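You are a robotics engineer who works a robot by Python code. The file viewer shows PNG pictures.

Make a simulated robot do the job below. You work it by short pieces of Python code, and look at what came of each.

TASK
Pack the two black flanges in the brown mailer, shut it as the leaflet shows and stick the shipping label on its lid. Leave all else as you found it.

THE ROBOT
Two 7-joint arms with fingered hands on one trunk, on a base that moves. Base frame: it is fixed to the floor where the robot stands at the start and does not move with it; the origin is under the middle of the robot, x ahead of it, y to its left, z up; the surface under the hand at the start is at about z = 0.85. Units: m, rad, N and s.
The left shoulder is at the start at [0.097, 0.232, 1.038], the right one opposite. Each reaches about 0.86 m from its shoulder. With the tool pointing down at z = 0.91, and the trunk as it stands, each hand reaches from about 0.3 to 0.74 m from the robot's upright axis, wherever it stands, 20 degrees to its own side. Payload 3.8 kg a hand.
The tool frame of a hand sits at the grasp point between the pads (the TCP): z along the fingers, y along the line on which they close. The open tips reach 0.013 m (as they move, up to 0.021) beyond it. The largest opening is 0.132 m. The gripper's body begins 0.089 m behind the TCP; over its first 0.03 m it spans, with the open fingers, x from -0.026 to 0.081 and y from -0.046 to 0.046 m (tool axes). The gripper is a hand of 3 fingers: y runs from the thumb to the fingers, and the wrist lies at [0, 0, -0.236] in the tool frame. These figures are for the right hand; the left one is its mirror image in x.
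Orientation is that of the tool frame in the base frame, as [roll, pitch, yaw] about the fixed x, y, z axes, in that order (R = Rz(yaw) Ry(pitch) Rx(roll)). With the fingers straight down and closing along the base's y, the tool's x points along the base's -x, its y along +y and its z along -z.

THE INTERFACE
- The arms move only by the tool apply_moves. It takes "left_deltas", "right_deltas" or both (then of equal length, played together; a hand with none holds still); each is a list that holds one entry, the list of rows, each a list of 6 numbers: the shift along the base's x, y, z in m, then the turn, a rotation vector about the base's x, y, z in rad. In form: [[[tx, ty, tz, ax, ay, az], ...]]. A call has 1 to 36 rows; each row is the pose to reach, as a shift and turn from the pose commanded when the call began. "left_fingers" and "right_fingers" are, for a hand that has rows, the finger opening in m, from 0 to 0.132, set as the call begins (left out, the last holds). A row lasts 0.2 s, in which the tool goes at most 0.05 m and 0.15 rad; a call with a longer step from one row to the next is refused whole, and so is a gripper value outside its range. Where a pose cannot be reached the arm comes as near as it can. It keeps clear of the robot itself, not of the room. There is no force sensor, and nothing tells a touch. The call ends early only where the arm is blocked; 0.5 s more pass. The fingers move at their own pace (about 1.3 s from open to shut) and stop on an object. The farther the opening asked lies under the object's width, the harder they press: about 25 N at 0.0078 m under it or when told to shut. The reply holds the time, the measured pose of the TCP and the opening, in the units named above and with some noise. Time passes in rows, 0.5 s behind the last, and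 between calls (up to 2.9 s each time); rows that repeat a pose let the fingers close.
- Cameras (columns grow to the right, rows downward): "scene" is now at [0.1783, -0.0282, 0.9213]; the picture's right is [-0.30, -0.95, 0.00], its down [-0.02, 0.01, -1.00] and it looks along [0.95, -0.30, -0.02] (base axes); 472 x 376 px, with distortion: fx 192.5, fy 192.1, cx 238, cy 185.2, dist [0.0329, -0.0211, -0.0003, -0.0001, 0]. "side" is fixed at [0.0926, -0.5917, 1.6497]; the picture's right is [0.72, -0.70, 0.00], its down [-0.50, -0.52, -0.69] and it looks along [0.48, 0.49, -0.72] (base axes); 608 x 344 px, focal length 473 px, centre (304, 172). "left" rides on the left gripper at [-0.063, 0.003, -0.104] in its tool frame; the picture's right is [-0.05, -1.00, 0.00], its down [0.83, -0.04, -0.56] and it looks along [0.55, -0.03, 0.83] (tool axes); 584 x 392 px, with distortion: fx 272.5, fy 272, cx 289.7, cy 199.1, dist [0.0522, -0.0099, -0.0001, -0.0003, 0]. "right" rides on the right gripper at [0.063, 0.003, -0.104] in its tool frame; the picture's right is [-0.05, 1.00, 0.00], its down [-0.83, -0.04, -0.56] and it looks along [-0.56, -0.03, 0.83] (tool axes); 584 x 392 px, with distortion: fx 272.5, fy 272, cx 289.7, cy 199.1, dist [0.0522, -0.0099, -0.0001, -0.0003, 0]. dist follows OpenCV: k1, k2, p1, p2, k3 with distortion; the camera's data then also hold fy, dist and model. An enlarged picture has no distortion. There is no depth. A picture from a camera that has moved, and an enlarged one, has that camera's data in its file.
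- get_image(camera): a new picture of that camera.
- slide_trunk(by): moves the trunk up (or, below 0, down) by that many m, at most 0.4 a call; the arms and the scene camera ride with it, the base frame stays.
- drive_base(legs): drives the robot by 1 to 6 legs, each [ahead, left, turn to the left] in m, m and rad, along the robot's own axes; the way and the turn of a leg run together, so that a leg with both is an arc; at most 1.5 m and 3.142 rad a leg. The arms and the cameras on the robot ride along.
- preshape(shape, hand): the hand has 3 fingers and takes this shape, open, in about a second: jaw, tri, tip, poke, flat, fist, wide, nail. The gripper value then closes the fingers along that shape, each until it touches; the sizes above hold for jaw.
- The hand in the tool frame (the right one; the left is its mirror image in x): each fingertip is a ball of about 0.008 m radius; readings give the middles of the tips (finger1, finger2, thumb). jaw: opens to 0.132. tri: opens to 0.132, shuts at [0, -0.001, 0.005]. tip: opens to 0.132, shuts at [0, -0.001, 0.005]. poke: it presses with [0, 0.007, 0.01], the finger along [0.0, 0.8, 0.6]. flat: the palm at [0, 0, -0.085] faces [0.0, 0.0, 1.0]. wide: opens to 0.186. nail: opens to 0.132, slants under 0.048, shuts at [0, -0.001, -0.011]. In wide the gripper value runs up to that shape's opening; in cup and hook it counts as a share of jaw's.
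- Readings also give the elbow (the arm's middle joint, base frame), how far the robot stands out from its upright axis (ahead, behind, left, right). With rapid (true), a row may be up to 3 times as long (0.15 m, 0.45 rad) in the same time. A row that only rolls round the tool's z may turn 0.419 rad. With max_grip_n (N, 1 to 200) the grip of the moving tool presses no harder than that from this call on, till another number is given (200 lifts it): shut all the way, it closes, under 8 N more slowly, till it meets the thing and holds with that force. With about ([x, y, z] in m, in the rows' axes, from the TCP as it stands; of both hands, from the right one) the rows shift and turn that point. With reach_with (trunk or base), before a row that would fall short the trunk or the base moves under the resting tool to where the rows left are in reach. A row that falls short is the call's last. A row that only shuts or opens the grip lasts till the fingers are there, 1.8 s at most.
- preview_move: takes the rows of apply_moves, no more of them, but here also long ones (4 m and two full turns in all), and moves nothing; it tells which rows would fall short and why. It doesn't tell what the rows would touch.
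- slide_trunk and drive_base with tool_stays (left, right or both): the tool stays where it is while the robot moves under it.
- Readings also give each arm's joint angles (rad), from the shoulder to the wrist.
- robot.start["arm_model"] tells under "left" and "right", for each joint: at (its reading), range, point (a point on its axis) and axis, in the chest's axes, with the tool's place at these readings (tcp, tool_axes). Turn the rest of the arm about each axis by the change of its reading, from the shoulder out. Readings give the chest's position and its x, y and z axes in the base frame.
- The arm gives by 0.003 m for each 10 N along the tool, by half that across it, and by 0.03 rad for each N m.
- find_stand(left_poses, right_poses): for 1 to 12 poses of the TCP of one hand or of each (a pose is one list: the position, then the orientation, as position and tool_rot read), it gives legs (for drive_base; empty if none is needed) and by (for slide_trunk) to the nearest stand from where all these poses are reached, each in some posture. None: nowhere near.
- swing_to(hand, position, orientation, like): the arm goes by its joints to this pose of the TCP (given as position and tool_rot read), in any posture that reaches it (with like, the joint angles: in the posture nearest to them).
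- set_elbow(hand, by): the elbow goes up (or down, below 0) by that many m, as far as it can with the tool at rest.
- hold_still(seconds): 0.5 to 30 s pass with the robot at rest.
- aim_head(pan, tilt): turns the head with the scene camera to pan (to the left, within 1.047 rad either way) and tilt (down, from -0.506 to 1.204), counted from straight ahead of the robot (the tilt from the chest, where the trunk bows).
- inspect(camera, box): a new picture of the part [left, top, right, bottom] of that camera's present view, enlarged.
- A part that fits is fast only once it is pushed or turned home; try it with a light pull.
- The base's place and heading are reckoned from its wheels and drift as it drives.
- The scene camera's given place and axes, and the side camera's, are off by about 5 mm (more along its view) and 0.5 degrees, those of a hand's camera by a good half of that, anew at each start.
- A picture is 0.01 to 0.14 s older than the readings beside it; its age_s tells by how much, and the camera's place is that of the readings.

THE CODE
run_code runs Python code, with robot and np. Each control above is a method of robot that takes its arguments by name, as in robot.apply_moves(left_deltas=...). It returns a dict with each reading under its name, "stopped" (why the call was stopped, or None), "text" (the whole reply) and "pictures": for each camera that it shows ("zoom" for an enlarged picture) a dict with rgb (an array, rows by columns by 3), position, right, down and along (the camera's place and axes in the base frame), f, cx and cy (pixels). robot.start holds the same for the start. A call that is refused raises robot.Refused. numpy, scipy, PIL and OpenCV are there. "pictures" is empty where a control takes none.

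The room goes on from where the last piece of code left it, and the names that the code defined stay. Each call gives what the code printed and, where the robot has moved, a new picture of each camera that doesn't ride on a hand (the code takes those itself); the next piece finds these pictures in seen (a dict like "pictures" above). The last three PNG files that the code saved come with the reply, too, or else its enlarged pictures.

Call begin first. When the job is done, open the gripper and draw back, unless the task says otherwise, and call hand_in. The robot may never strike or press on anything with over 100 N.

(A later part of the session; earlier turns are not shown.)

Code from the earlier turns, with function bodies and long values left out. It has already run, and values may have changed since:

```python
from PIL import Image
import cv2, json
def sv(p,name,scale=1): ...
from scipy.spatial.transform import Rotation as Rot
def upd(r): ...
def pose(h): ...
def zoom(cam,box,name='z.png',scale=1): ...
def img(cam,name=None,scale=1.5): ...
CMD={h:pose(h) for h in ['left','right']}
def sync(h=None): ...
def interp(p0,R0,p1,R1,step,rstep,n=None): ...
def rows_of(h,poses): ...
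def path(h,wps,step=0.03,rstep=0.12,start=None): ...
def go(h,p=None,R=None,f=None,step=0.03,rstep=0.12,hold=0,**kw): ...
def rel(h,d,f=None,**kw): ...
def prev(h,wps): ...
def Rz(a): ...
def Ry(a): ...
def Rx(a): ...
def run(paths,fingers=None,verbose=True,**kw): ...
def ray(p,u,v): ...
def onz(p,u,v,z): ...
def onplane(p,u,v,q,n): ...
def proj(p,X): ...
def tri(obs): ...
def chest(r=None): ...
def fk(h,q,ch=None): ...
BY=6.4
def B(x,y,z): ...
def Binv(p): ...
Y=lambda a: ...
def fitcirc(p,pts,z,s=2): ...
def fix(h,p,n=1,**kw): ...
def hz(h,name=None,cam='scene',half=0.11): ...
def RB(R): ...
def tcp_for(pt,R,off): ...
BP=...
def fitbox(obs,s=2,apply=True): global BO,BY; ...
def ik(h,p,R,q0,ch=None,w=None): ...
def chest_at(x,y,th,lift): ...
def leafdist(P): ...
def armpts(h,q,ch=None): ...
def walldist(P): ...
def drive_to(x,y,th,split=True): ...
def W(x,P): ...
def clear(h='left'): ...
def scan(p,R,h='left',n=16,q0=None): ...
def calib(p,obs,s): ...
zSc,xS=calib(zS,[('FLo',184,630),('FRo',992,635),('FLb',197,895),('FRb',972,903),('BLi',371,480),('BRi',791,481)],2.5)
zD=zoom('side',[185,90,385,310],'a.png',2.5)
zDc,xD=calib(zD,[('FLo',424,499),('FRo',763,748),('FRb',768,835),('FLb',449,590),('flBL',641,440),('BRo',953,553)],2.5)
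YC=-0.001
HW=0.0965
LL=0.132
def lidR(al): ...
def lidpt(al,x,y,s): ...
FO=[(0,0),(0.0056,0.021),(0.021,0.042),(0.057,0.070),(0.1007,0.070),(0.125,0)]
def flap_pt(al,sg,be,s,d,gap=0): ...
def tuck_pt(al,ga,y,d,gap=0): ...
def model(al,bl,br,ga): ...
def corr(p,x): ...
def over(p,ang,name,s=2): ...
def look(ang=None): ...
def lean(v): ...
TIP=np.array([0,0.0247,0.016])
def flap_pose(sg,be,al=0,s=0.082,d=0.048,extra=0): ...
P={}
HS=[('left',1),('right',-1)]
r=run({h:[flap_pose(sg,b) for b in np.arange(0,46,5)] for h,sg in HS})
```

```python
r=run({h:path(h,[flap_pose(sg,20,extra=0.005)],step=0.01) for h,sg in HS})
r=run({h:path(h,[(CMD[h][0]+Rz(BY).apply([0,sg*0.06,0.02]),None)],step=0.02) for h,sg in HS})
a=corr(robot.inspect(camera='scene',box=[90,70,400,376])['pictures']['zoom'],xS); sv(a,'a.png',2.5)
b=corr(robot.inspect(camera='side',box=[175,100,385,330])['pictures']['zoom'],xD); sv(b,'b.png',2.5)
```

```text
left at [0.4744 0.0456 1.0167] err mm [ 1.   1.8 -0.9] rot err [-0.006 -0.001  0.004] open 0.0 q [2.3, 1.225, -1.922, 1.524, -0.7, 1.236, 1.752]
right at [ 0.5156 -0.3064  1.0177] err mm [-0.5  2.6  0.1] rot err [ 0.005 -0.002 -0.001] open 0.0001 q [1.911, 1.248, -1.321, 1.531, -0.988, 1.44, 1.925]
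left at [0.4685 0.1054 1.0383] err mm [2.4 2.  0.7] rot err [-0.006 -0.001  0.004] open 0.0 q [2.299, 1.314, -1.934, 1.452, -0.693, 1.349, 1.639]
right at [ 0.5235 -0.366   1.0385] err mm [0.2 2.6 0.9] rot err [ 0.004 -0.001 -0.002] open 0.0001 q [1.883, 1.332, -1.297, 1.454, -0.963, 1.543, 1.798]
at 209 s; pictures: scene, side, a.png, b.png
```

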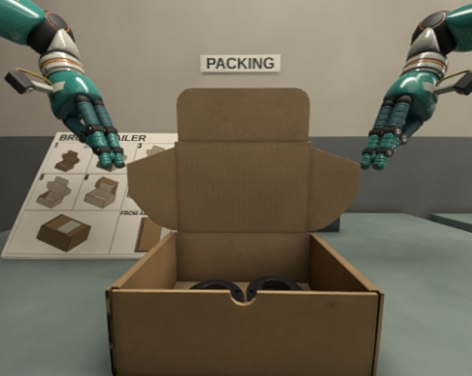

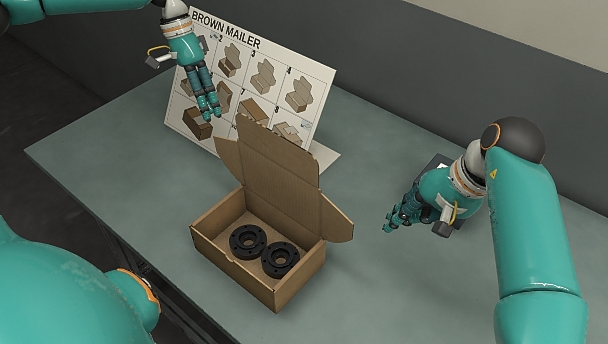

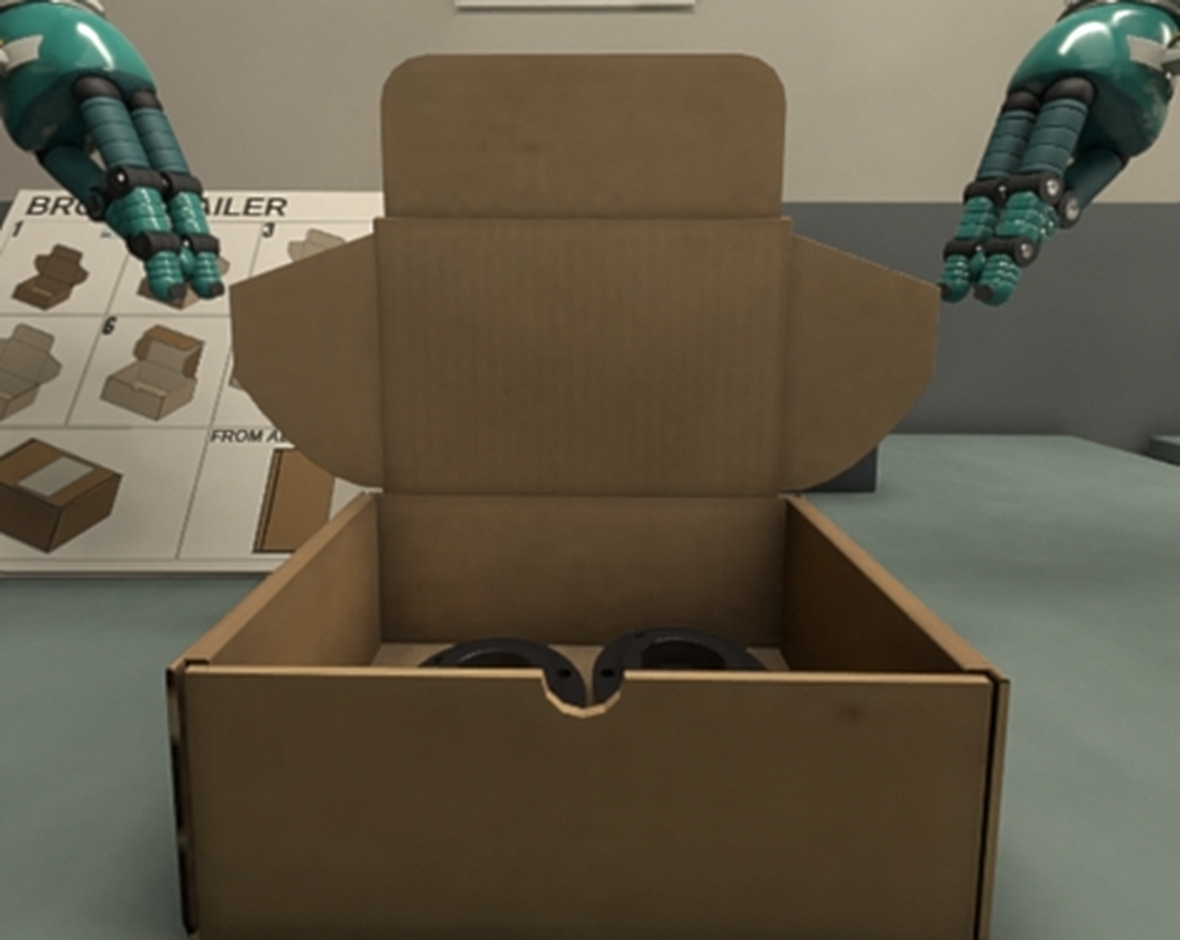

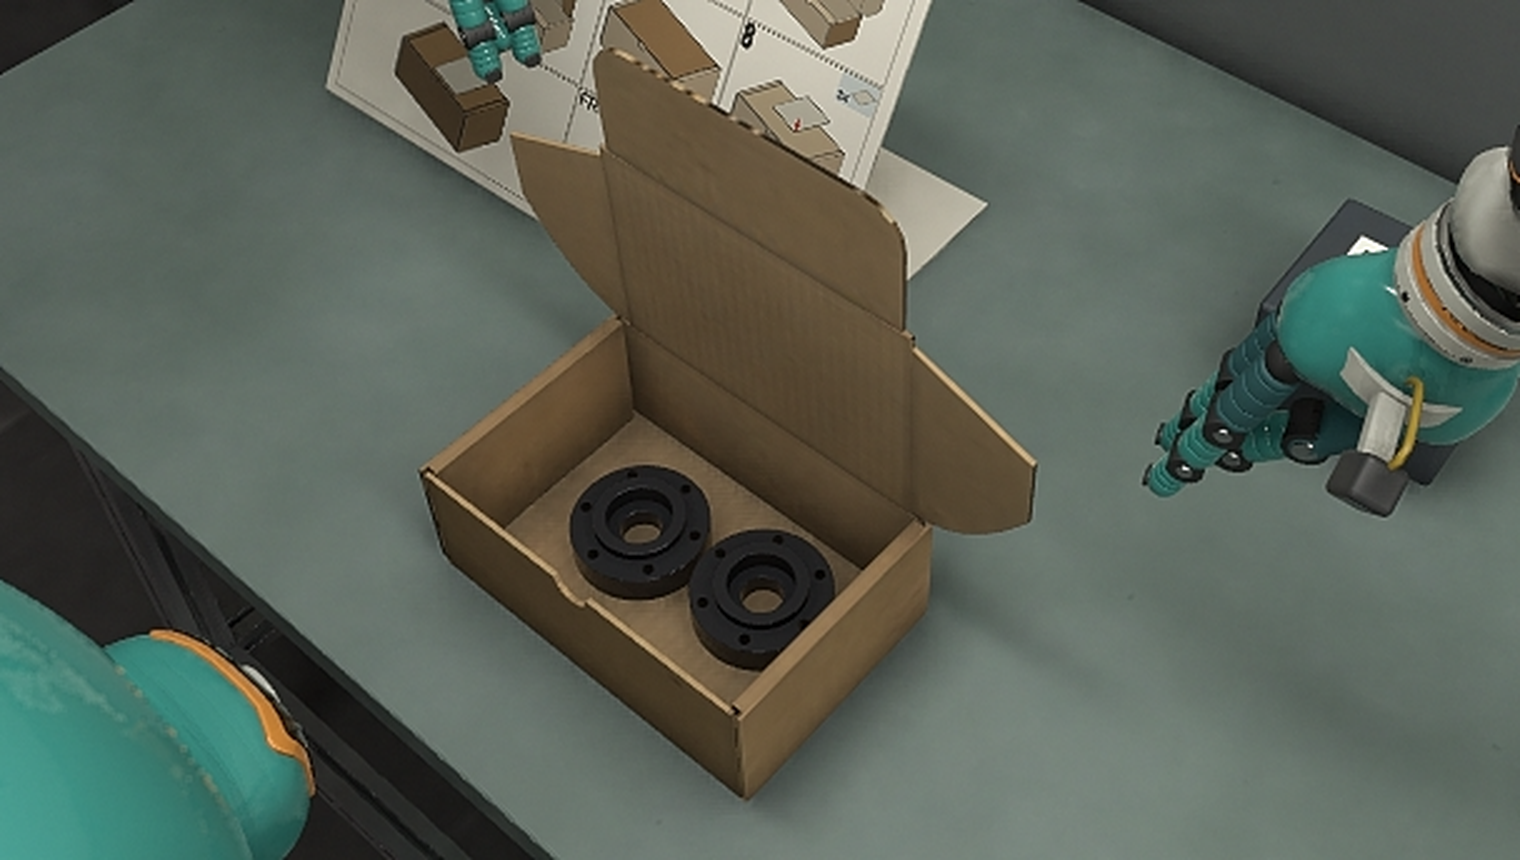

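```python
fitbox([(a,'FLo',166,668),(a,'FRo',1010,679),(a,'BLi',378,494),(a,'BRi',785,497),(b,'FLo',419,470),(b,'FRo',741,716),(b,'FRb',746,800),(b,'flBL',635,412),(b,'BRo',932,525)],s=2.5)
def push_pose(sg,x,y=0.095,z=-0.03):
    R=RB(lean([-0.3,sg*0.35,1])*Y(20 if sg<0 else 160)); return tcp_for(B(x,YC+sg*y,z),R,TIP),R
for h,sg in HS: prev(h,[(B(-0.08,sg*0.25,0.11),None),push_pose(sg,-0.18,0.14,0.05),push_pose(sg,-0.172),push_pose(sg,-0.13)])
```

```text
box [ 0.4518 -0.137   6.4525] res [-0.1  0.1 -0.2  0.1 -0.1 -0.6 -0.2 -0.5  0.2 -0.4  0.2  1.4  0.6  0.5
  0.4 -0.5 -0.8 -0.4]
left hand would fall short: row 2, 3, 4 (row 2: joint 4 at its end (1 is at the shoulder); short by 0.04 m and 0.105 rad; another posture of the arm reaches the last pose; with reach_with the robot looks for a place from which the rows are in reach)
left fingertips at the last pose, as now bent (base frame): [[0.303, -0.053, 0.897], [0.325, -0.057, 0.906], [0.31, -0.051, 0.914]]
right hand would fall short: row 2, 3, 4 (row 2: joint 4 at its end (1 is at the shoulder); short by 0.042 m and 0.122 rad; another posture of the arm reaches the last pose; with reach_with the robot looks for a place from which the rows are in reach)
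right fingertips at the last pose, as now bent (base frame): [[0.324, -0.251, 0.896], [0.344, -0.242, 0.905], [0.332, -0.253, 0.913]]
at 209 s; pictures: scene, side
```

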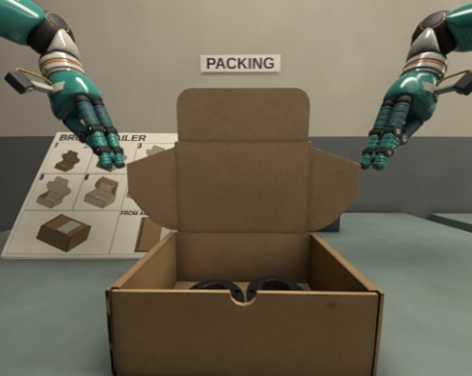

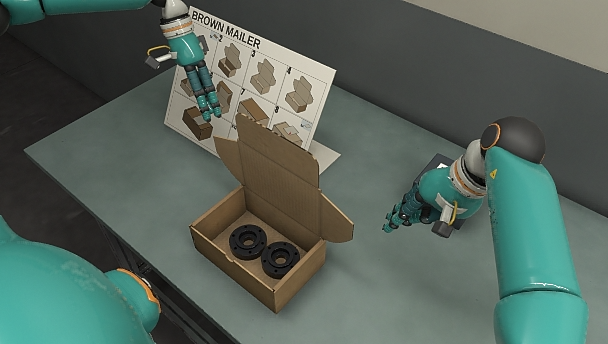

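```python
r=run({h:path(h,[(B(-0.08,sg*0.25,0.11),None)]) for h,sg in HS})
r=upd(robot.drive_base(legs=[[-0.04,0,0]])); sync(); print(r['robot x, y, heading'])
def push_pose(sg,x,y=0.085,z=-0.025):
    R=RB(lean([-0.12,sg*0.25,1])*Y(20 if sg<0 else 160)); return tcp_for(B(x,YC+sg*y,z),R,TIP),R
W={h:[push_pose(sg,-0.17,0.15,0.06),push_pose(sg,-0.172,z=0.03),push_pose(sg,-0.172)] for h,sg in HS}
ok=True
for h,sg in HS: ok&='every row' in prev(h,W[h]+[push_pose(sg,-0.13)])['text']
if ok:
    r=run({h:path(h,W[h],step=0.02) for h,sg in HS})
    a,b=look((0,0,0,0))
```

```text
left at [0.3453 0.1025 1.0402] err mm [ 1.1  0.1 -0.8] rot err [-0.002 -0.002  0.005] open 0.0 q [2.409, 1.674, -1.92, 1.977, -0.817, 1.309, 1.855]
right at [ 0.3999 -0.394   1.04  ] err mm [-0.5  0.4 -1. ] rot err [ 0.003 -0.005 -0.005] open 0.0001 q [1.824, 1.688, -1.227, 1.984, -0.89, 1.429, 1.946]
[-0.0658, -0.1955, 0.115]
every row is in reach
left fingertips at the last pose, as now bent (base frame): [[0.301, -0.064, 0.904], [0.324, -0.069, 0.908], [0.311, -0.064, 0.92]]
every row is in reach
right fingertips at the last pose, as now bent (base frame): [[0.321, -0.243, 0.905], [0.342, -0.233, 0.909], [0.331, -0.243, 0.92]]
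left at [ 0.2743 -0.0475  0.9178] err mm [-1.  -1.7  1. ] rot err [-0.    -0.006  0.   ] open 0.0 q [2.337, 1.232, -1.986, 2.435, -1.585, 0.813, 2.836]
right at [ 0.2976 -0.2675  0.9161] err mm [-2.8 -0.1 -0.7] rot err [-0.004  0.    -0.   ] open 0.0001 q [1.784, 1.297, -1.344, 2.447, -1.625, 1.178, 2.806]
at 214 s; pictures: scene, side, a.png, b.png
```

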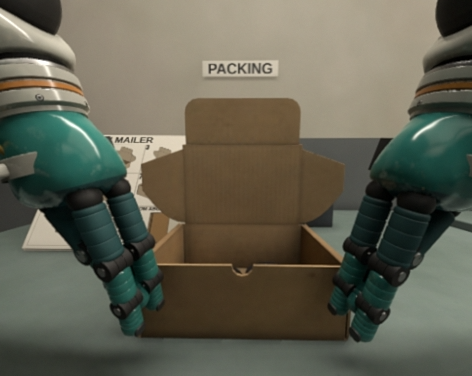

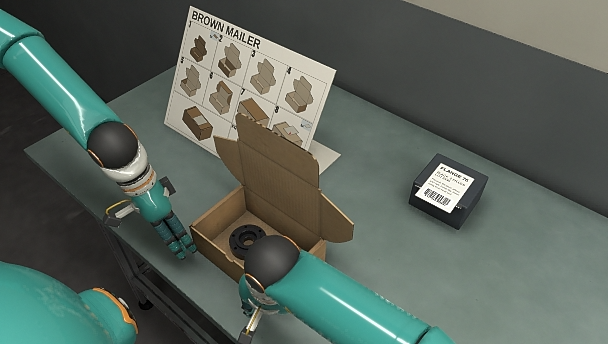

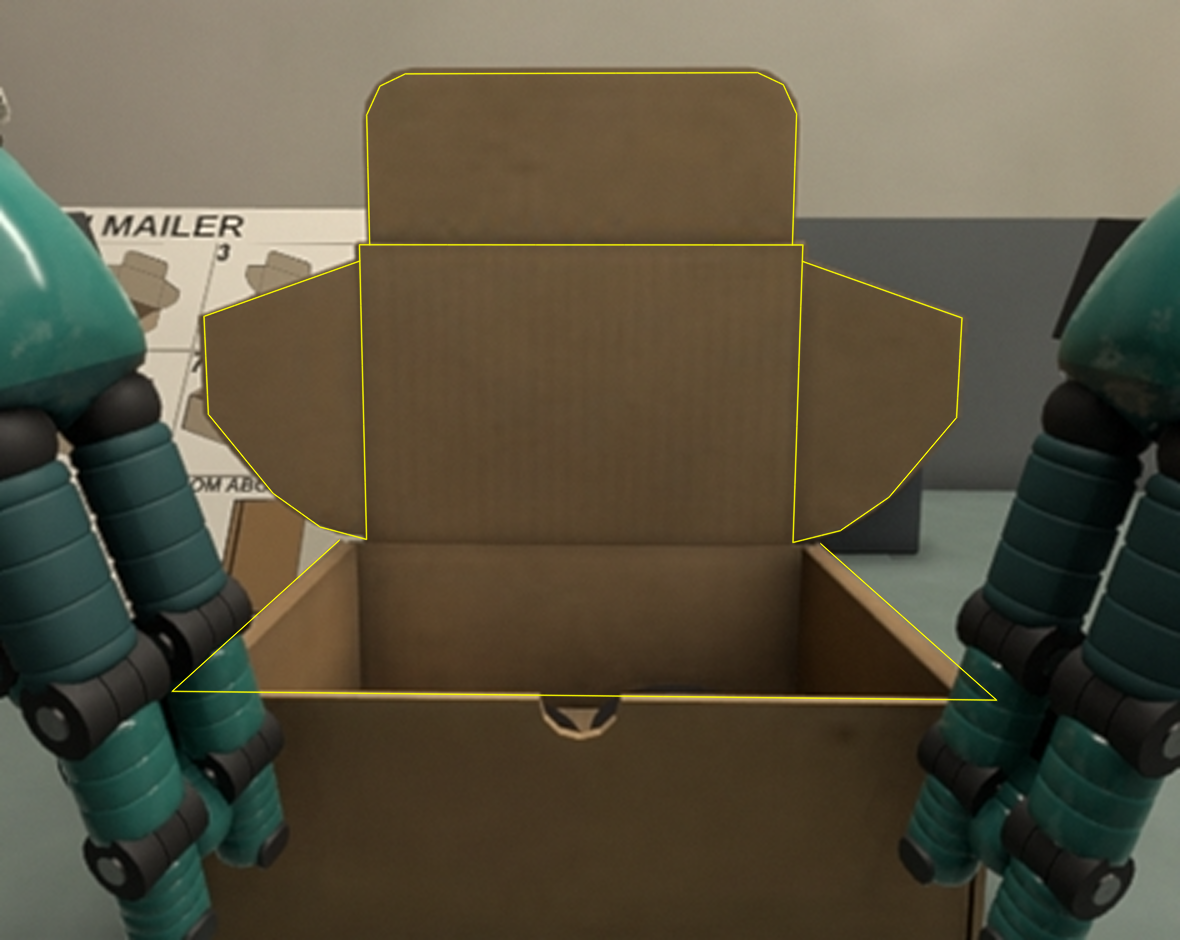

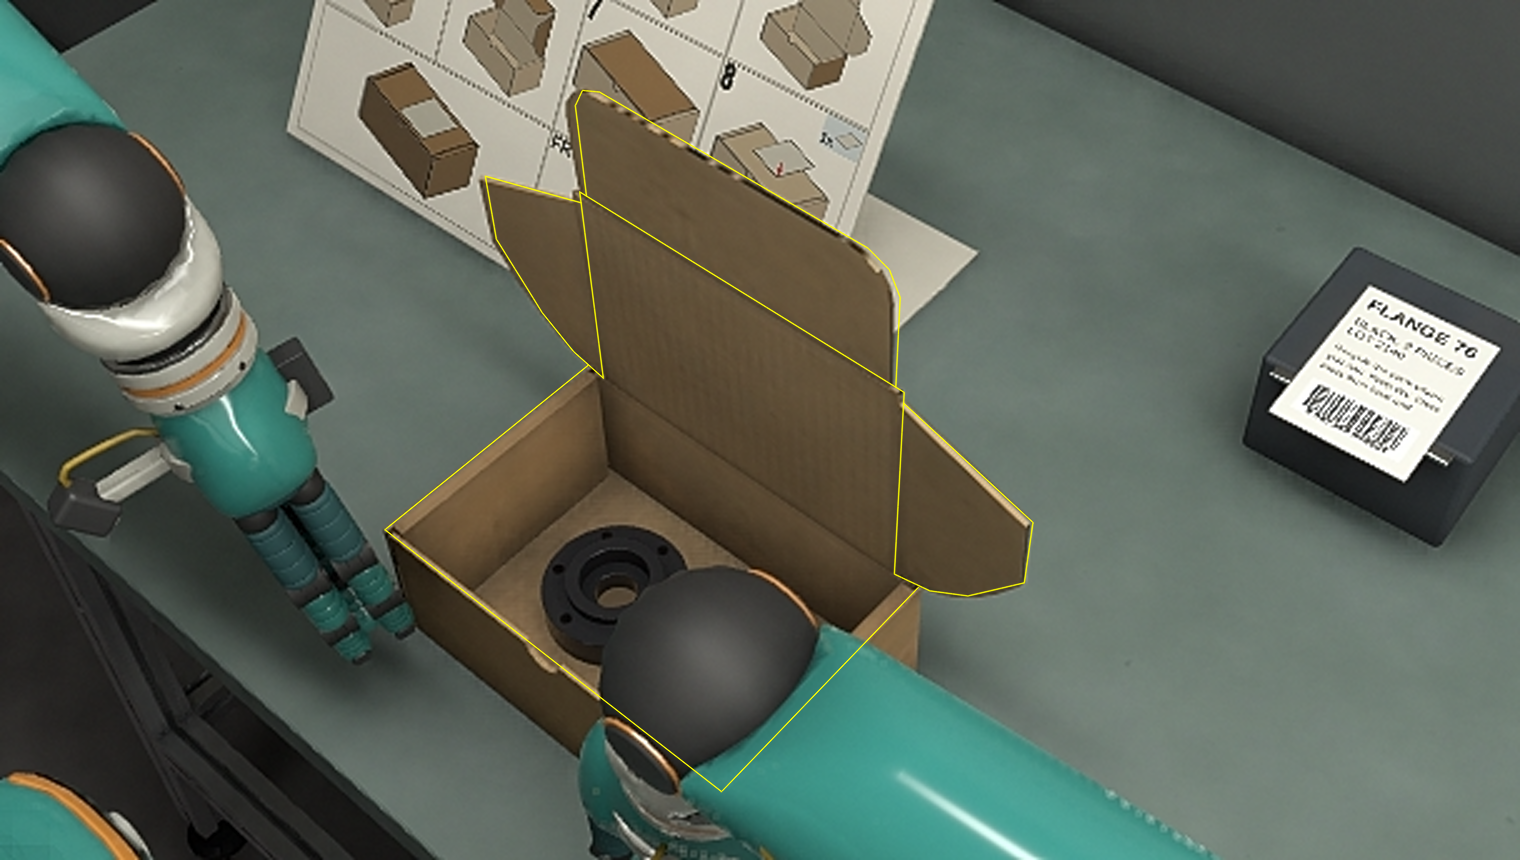

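```python
r=run({h:path(h,[push_pose(sg,-0.130)],step=0.005) for h,sg in HS})
r=run({h:path(h,[push_pose(sg,-0.145),push_pose(sg,-0.145,0.1,0.04),push_pose(sg,-0.10,0.24,0.09)],step=0.02) for h,sg in HS})
BO=B(0.028,0,0)
def look(ang=None):
    a=corr(robot.inspect(camera='scene',box=[110,80,380,350])['pictures']['zoom'],xS); over(a,ang,'a.png',2.5)
    b=corr(robot.inspect(camera='side',box=[180,95,385,320])['pictures']['zoom'],xD); over(b,ang,'b.png',2.5)
    return a,b
a,b=look((1,0,0,0))
```

```text
left at [ 0.3147 -0.0421  0.9169] err mm [-2.3 -1.   0.1] rot err [ 0.001 -0.006 -0.002] open 0.0 q [2.285, 1.206, -1.97, 2.283, -1.496, 0.813, 2.672]
right at [ 0.3412 -0.2631  0.9179] err mm [-0.9 -0.4  1.1] rot err [-0.004  0.    -0.   ] open 0.0001 q [1.775, 1.26, -1.354, 2.292, -1.588, 1.171, 2.674]
left at [0.3285 0.1154 1.0307] err mm [-0.9 -0.9 -1.1] rot err [ 0.001 -0.005  0.002] open 0.0 q [2.402, 1.691, -1.869, 2.089, -1.108, 1.237, 1.998]
right at [ 0.3861 -0.4135  1.0337] err mm [-3.2 -0.2  1.9] rot err [-0.002  0.002  0.   ] open 0.0001 q [1.812, 1.707, -1.178, 2.084, -1.148, 1.384, 2.049]
at 220 s; pictures: scene, side, a.png, b.png
```

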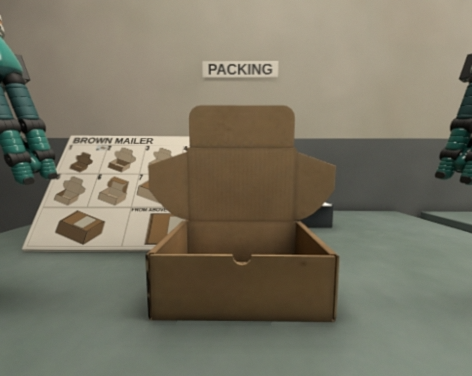

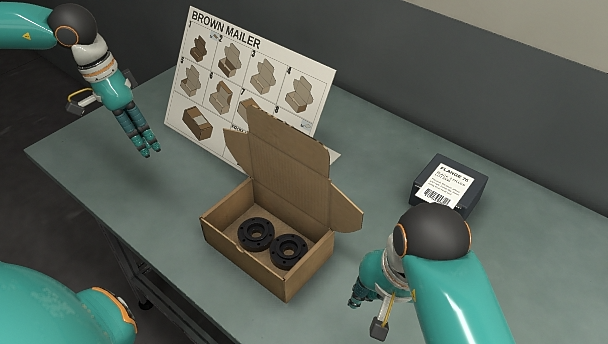

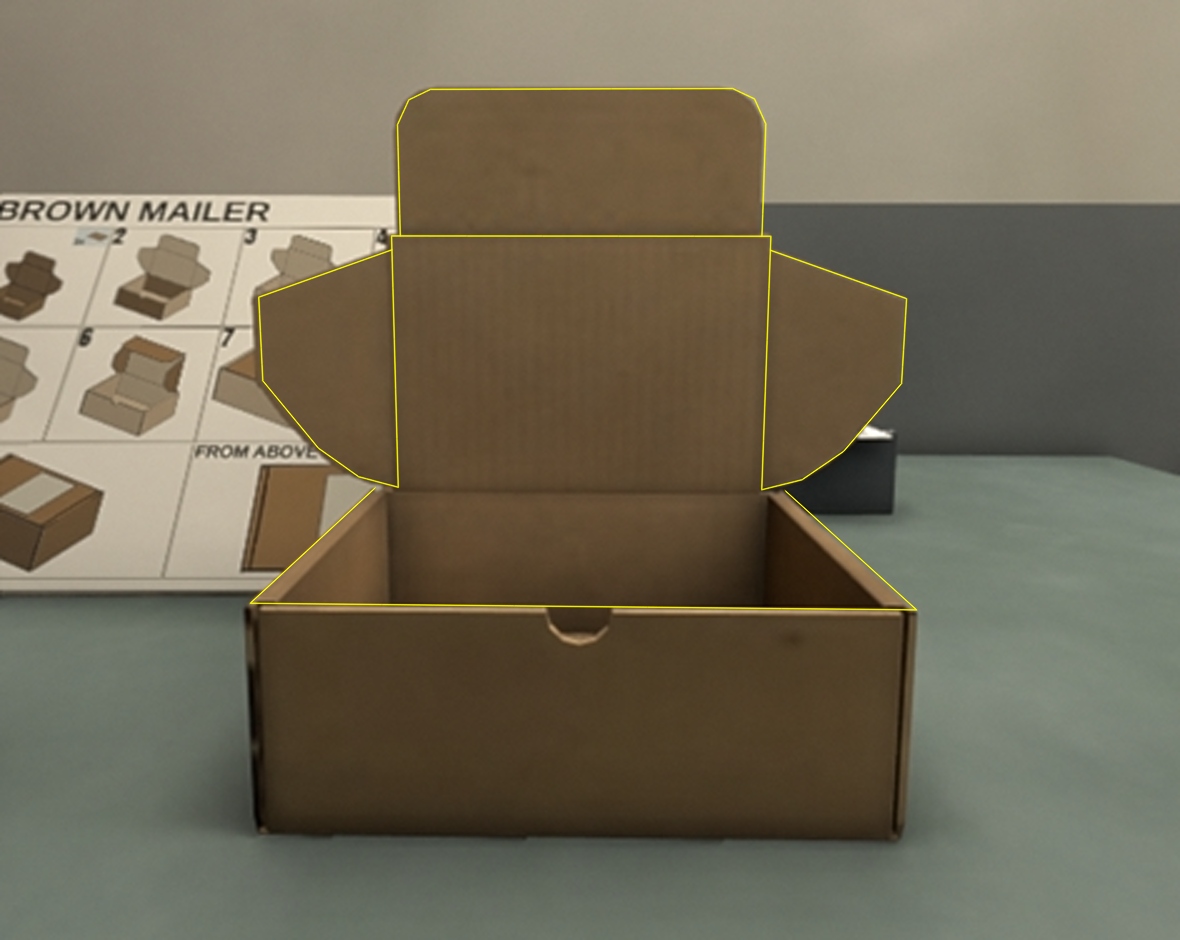

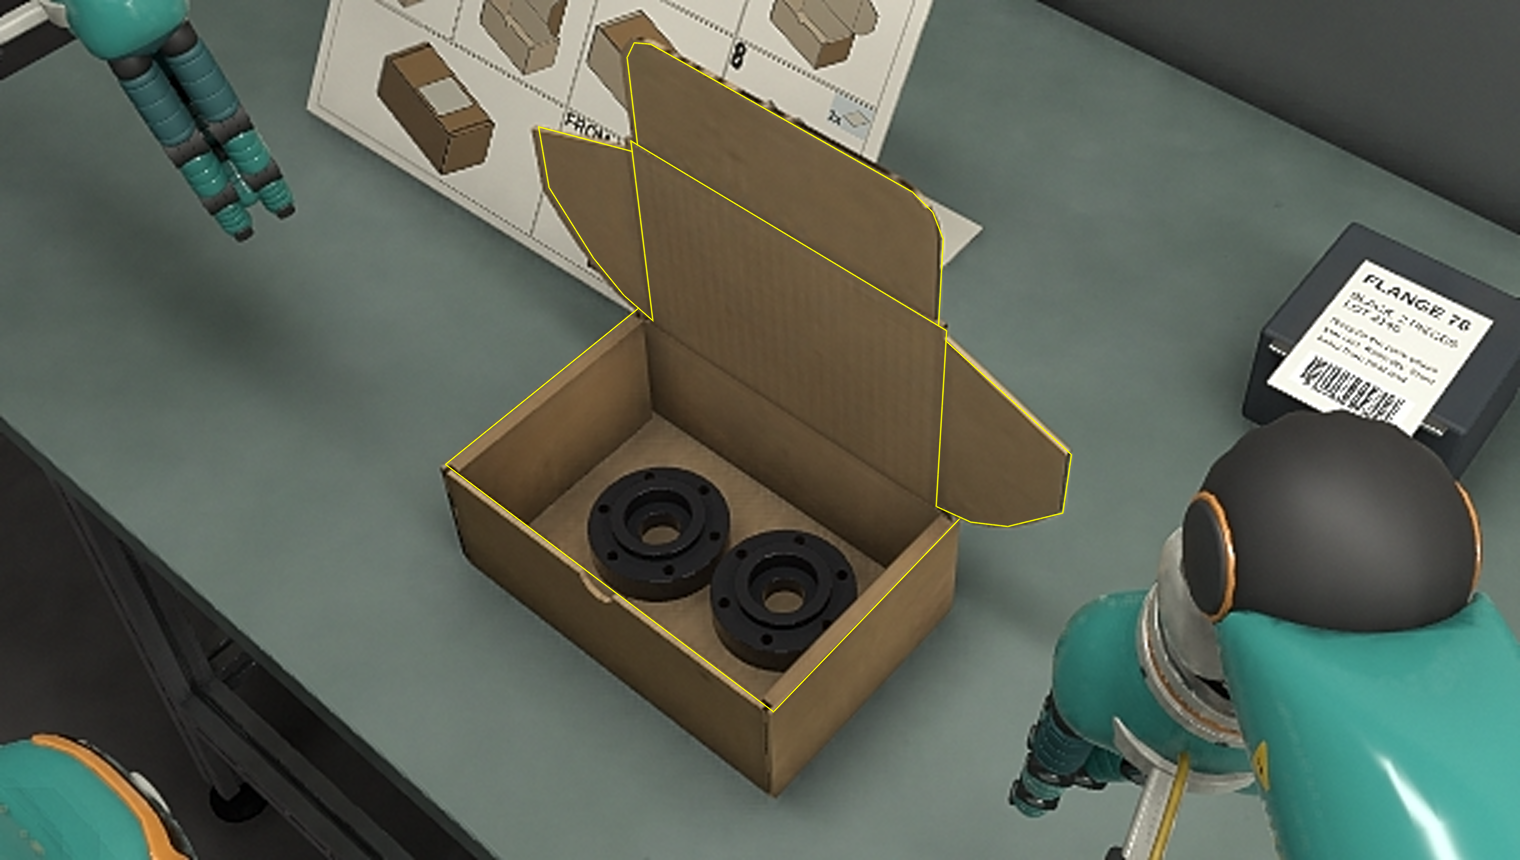

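```python
fitbox([(a,'FLo',246,605),(a,'FRo',917,612),(a,'FLb',257,832),(a,'FRb',902,838),(a,'BLi',387,492),(a,'BRi',768,494),(b,'FLo',441,468),(b,'FRo',771,713),(b,'FRb',775,797),(b,'flBL',655,415),(b,'BRo',958,519)],s=2.5)
FL={1:(-0.0611,0.0342),-1:(-0.0507,-0.0446)}
def hold_pose(sg,z):
    R=RB(lean([-0.2,sg*0.25,1])*Y(20 if sg<0 else 160)); return tcp_for(B(*FL[sg],z),R,TIP),R
p0,R0=flap_pose(-1,0,s=0.07,d=0.055,extra=0.01)
r=run({'left':path('left',[(hold_pose(1,0.05)[0]+Rz(BY).apply([-0.03,0.03,0]),hold_pose(1,0)[1]),hold_pose(1,0.02),hold_pose(1,-0.035)],step=0.02),
       'right':path('right',[(p0+Rz(BY).apply([0,-0.08,0.02]),R0),(p0,R0)],step=0.02)})
def tipB(h):
    p,R=pose(h); return Binv(p+R.apply(TIP))
print(tipB('left'))
for z in [-0.042,-0.046,-0.050]:
    r=run({'left':[hold_pose(1,z)]}); print(z,tipB('left').round(4),r['left_fingertips'])
pL=img('left','c.png',1.5)
a,b=look((1,0,0,0))
```

```text
box [ 0.4779 -0.1331  6.7978] res [ 0.   0.4  0.1 -0.5 -0.3  0.2  1.1  0.6  0.7 -1.  -0.7 -1.   0.2 -0.6
  0.2 -0.1  0.   0.2 -0.3 -1.6 -0.7 -0.2]
left at [ 0.414  -0.0808  0.9056] err mm [-1.8 -1.4 -1.7] rot err [-0.002 -0.003  0.   ] open 0.0 q [2.253, 0.967, -1.967, 1.943, -1.435, 0.757, 2.58]
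right at [ 0.5399 -0.3064  1.0066] err mm [-1.2  0.2  0.6] rot err [-0.003 -0.001  0.001] open 0.0001 q [1.887, 0.997, -1.302, 1.077, -1.052, 1.606, 1.749]
[-0.06302177  0.03296354 -0.0366687 ]
left at [ 0.4145 -0.0816  0.8998] err mm [-1.3 -2.2 -0.5] rot err [-0.002 -0.003  0.   ] open 0.0 q [2.243, 0.96, -1.974, 1.944, -1.454, 0.745, 2.594]
-0.042 [-0.0626  0.0321 -0.0425] [[-0.0115, 0.0224, 0.0155], [0.0123, 0.0221, 0.0164], [0.0003, 0.022, 0.002]]
left at [ 0.4145 -0.08    0.8964] err mm [-1.3 -0.6  0.1] rot err [-0.002 -0.003 -0.002] open 0.0 q [2.238, 0.956, -1.976, 1.943, -1.463, 0.74, 2.597]
-0.046 [-0.0625  0.0337 -0.0459] [[-0.0115, 0.0224, 0.0155], [0.0123, 0.0221, 0.0164], [0.0003, 0.022, 0.002]]
left at [ 0.4145 -0.0799  0.8938] err mm [-1.3 -0.5  1.5] rot err [-0.004 -0.003 -0.   ] open 0.0 q [2.231, 0.953, -1.979, 1.943, -1.473, 0.735, 2.604]
-0.05 [-0.0624  0.0338 -0.0484] [[-0.0115, 0.0224, 0.0155], [0.0123, 0.0221, 0.0164], [0.0003, 0.022, 0.002]]
at 225 s; pictures: scene, side, c.png, a.png, b.png
```

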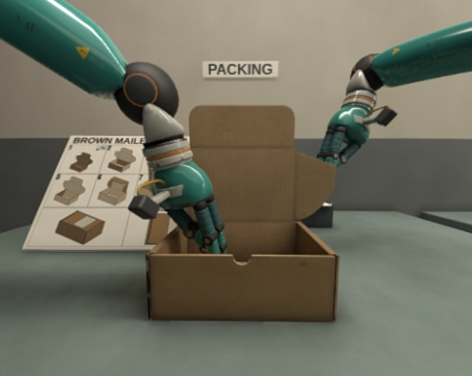

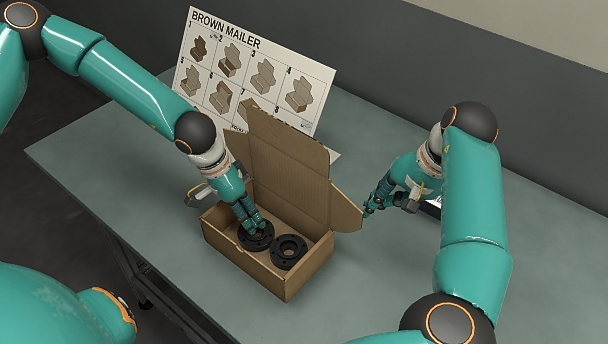

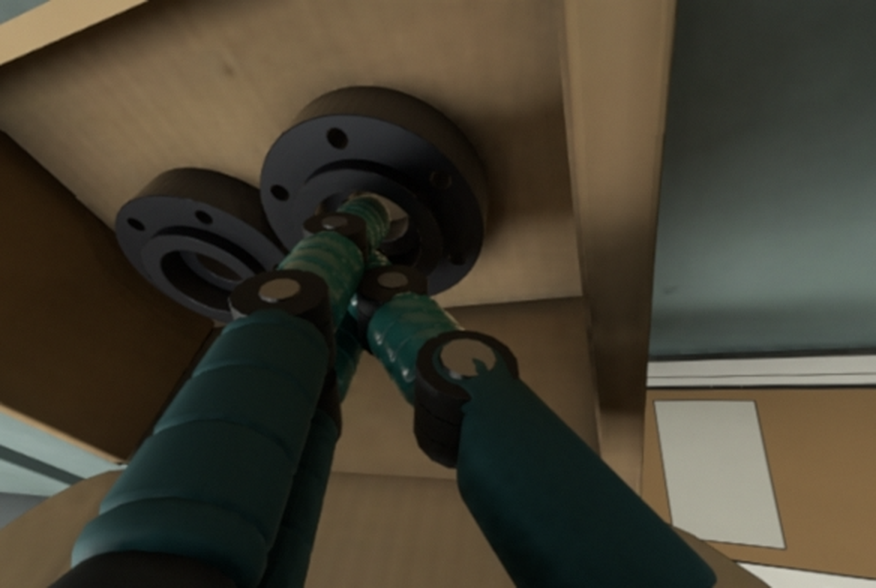

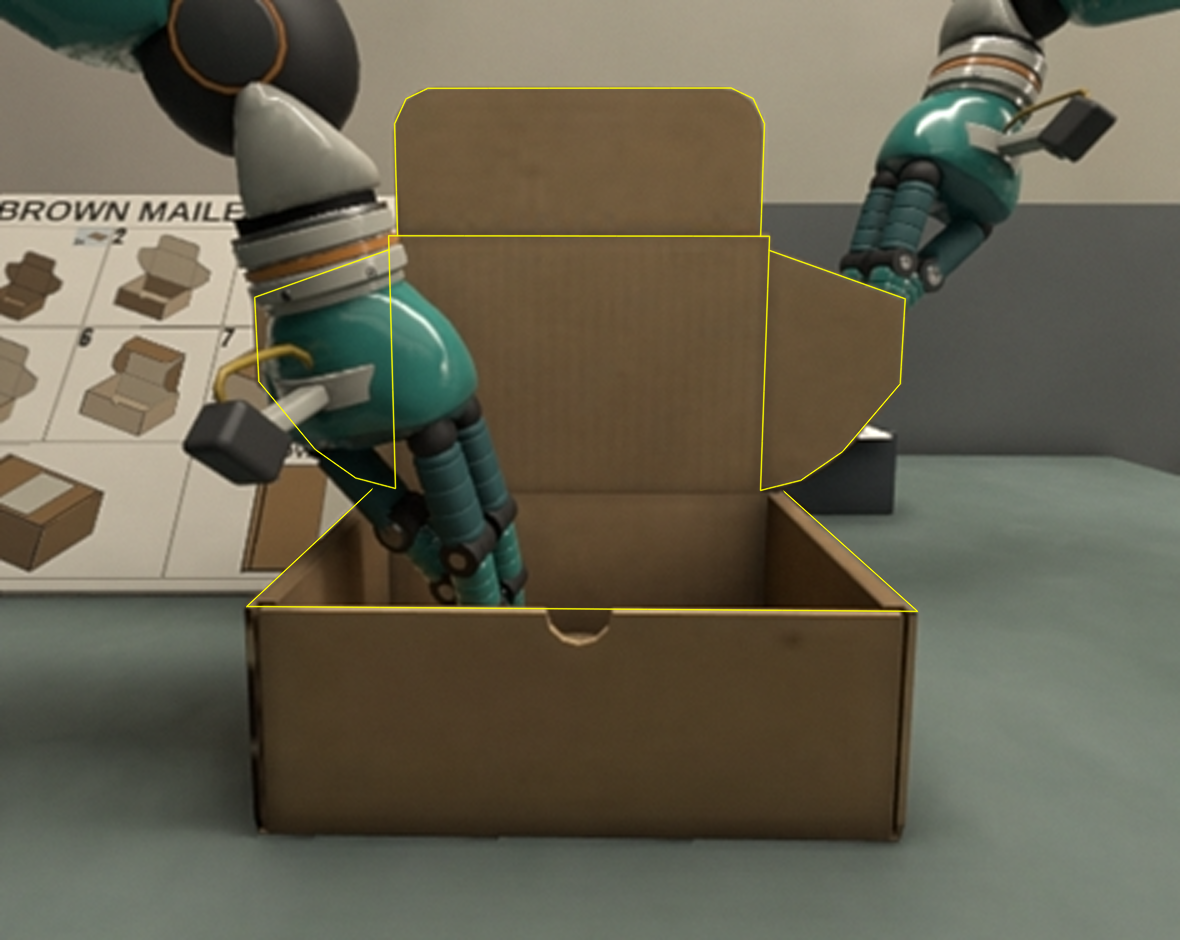

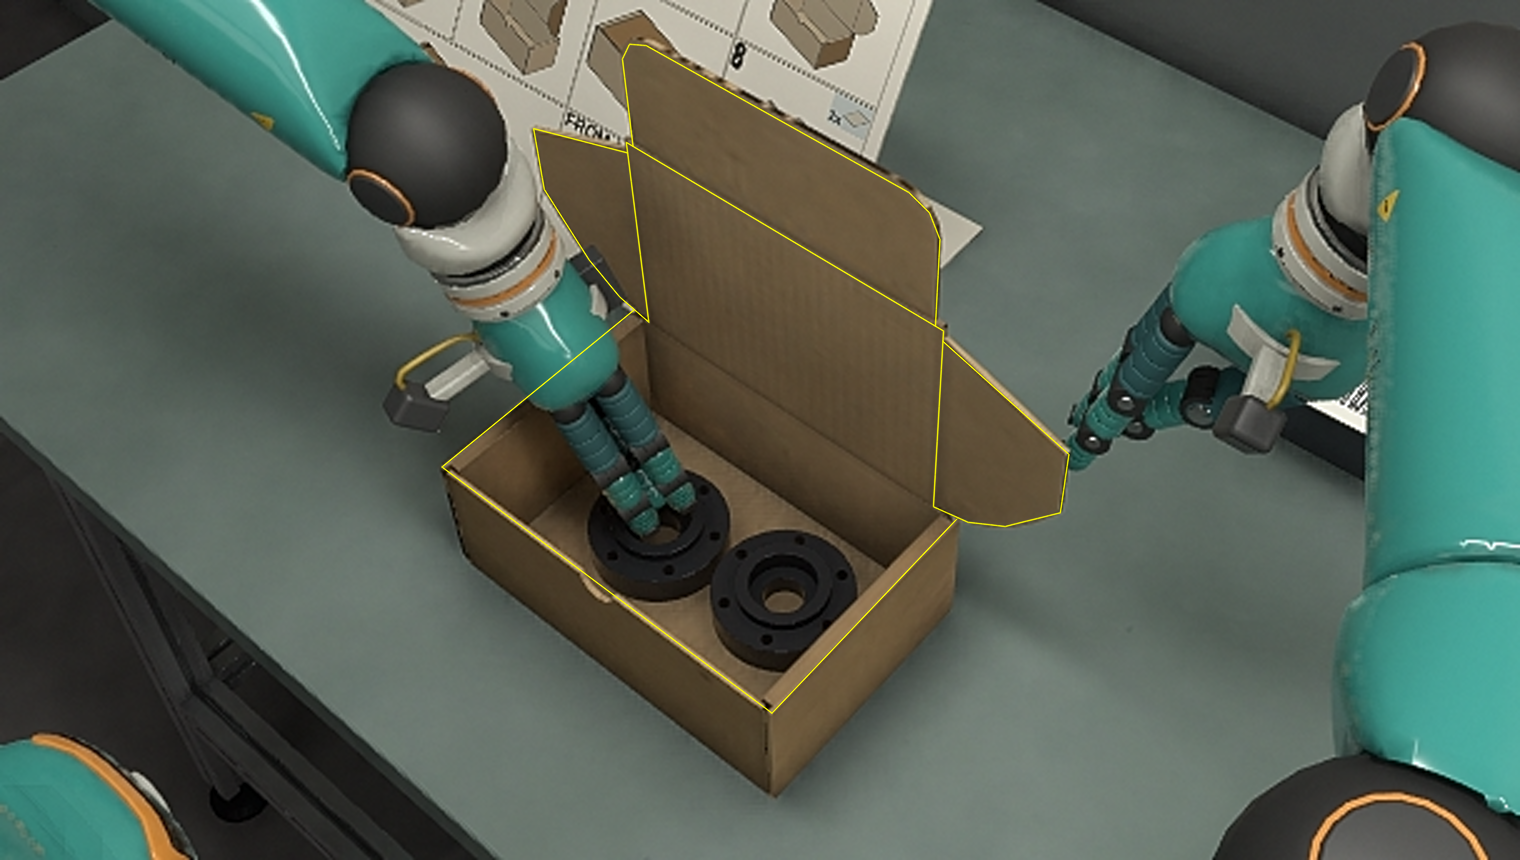

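```python
r=run({'left':[hold_pose(1,-0.053),hold_pose(1,-0.055)]}); print(tipB('left').round(4),r['left_fingertips'])
r=run({'right':[flap_pose(-1,b,s=0.07,d=0.055) for b in np.arange(0,46,5)]})
print(tipB('left').round(4))
a,b=look((5,0,40,0))
```

```text
left at [ 0.414  -0.0794  0.8927] err mm [-1.8 -0.   5.4] rot err [-0.014 -0.01  -0.003] open 0.0 q [2.225, 0.956, -1.979, 1.944, -1.482, 0.724, 2.609]
[-0.0629  0.0342 -0.0493] [[-0.0115, 0.0224, 0.0155], [0.0123, 0.0221, 0.0164], [0.0003, 0.022, 0.002]]
right at [ 0.4789 -0.3105  1.0059] err mm [-1.5 -0.8  0.8] rot err [-0.002 -0.004 -0.   ] open 0.0001 q [1.803, 1.253, -1.243, 1.564, -1.045, 1.379, 1.923]
[-0.0638  0.0302 -0.05  ]
at 228 s; pictures: scene, side, a.png, b.png
```

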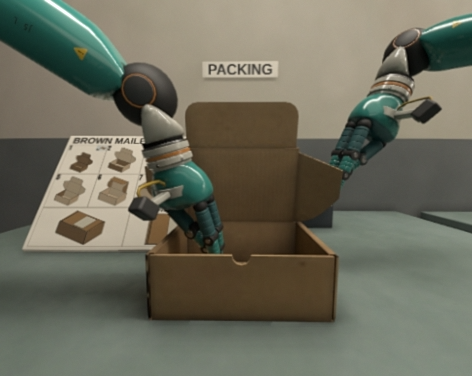

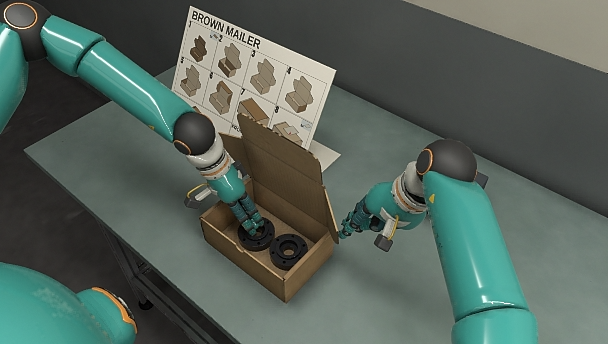

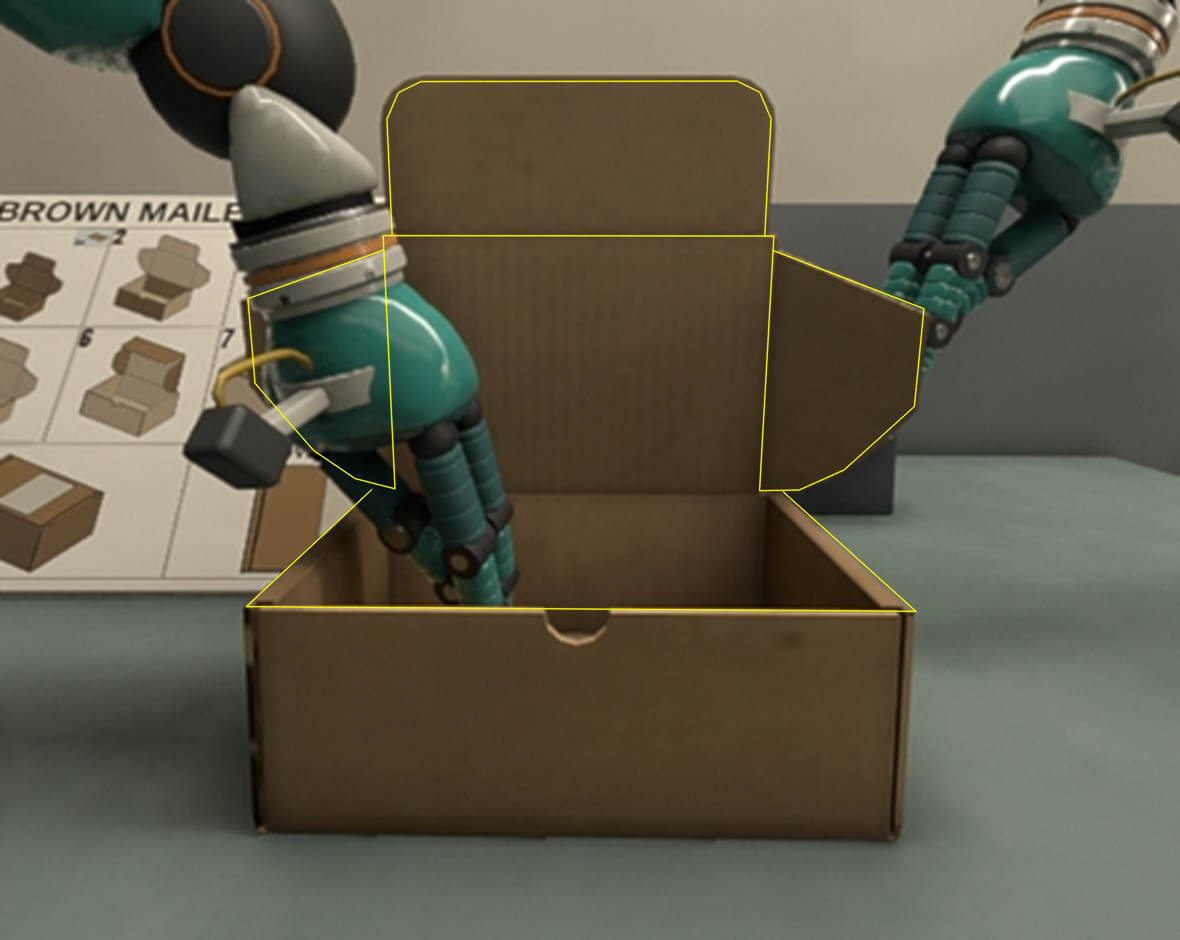

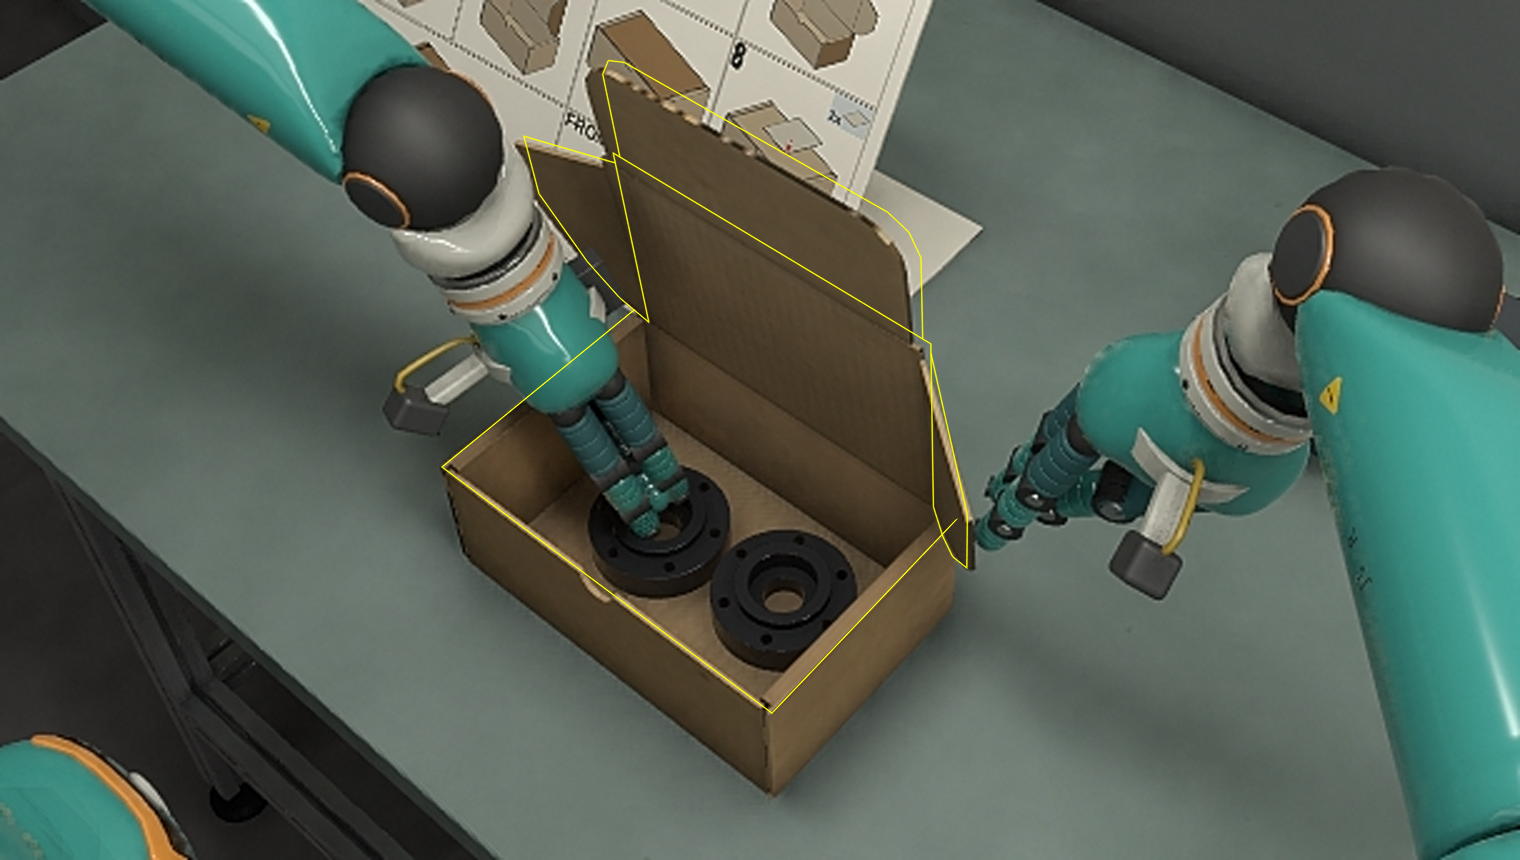

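```python
r=run({'right':[flap_pose(-1,b,al=min(4,(b-45)/3),s=0.075,d=0.052) for b in np.arange(50,96,5)]})
print(tipB('left').round(4))
a,b=look((5,0,92,0))
```

```text
right at [ 0.4407 -0.2766  1.0074] err mm [-3.1 -2.   1.6] rot err [-0.001  0.002 -0.002] open 0.0001 q [1.778, 1.344, -1.218, 1.864, -1.141, 1.155, 2.112]
[-0.0637  0.0301 -0.0501]
at 231 s; pictures: scene, side, a.png, b.png
```

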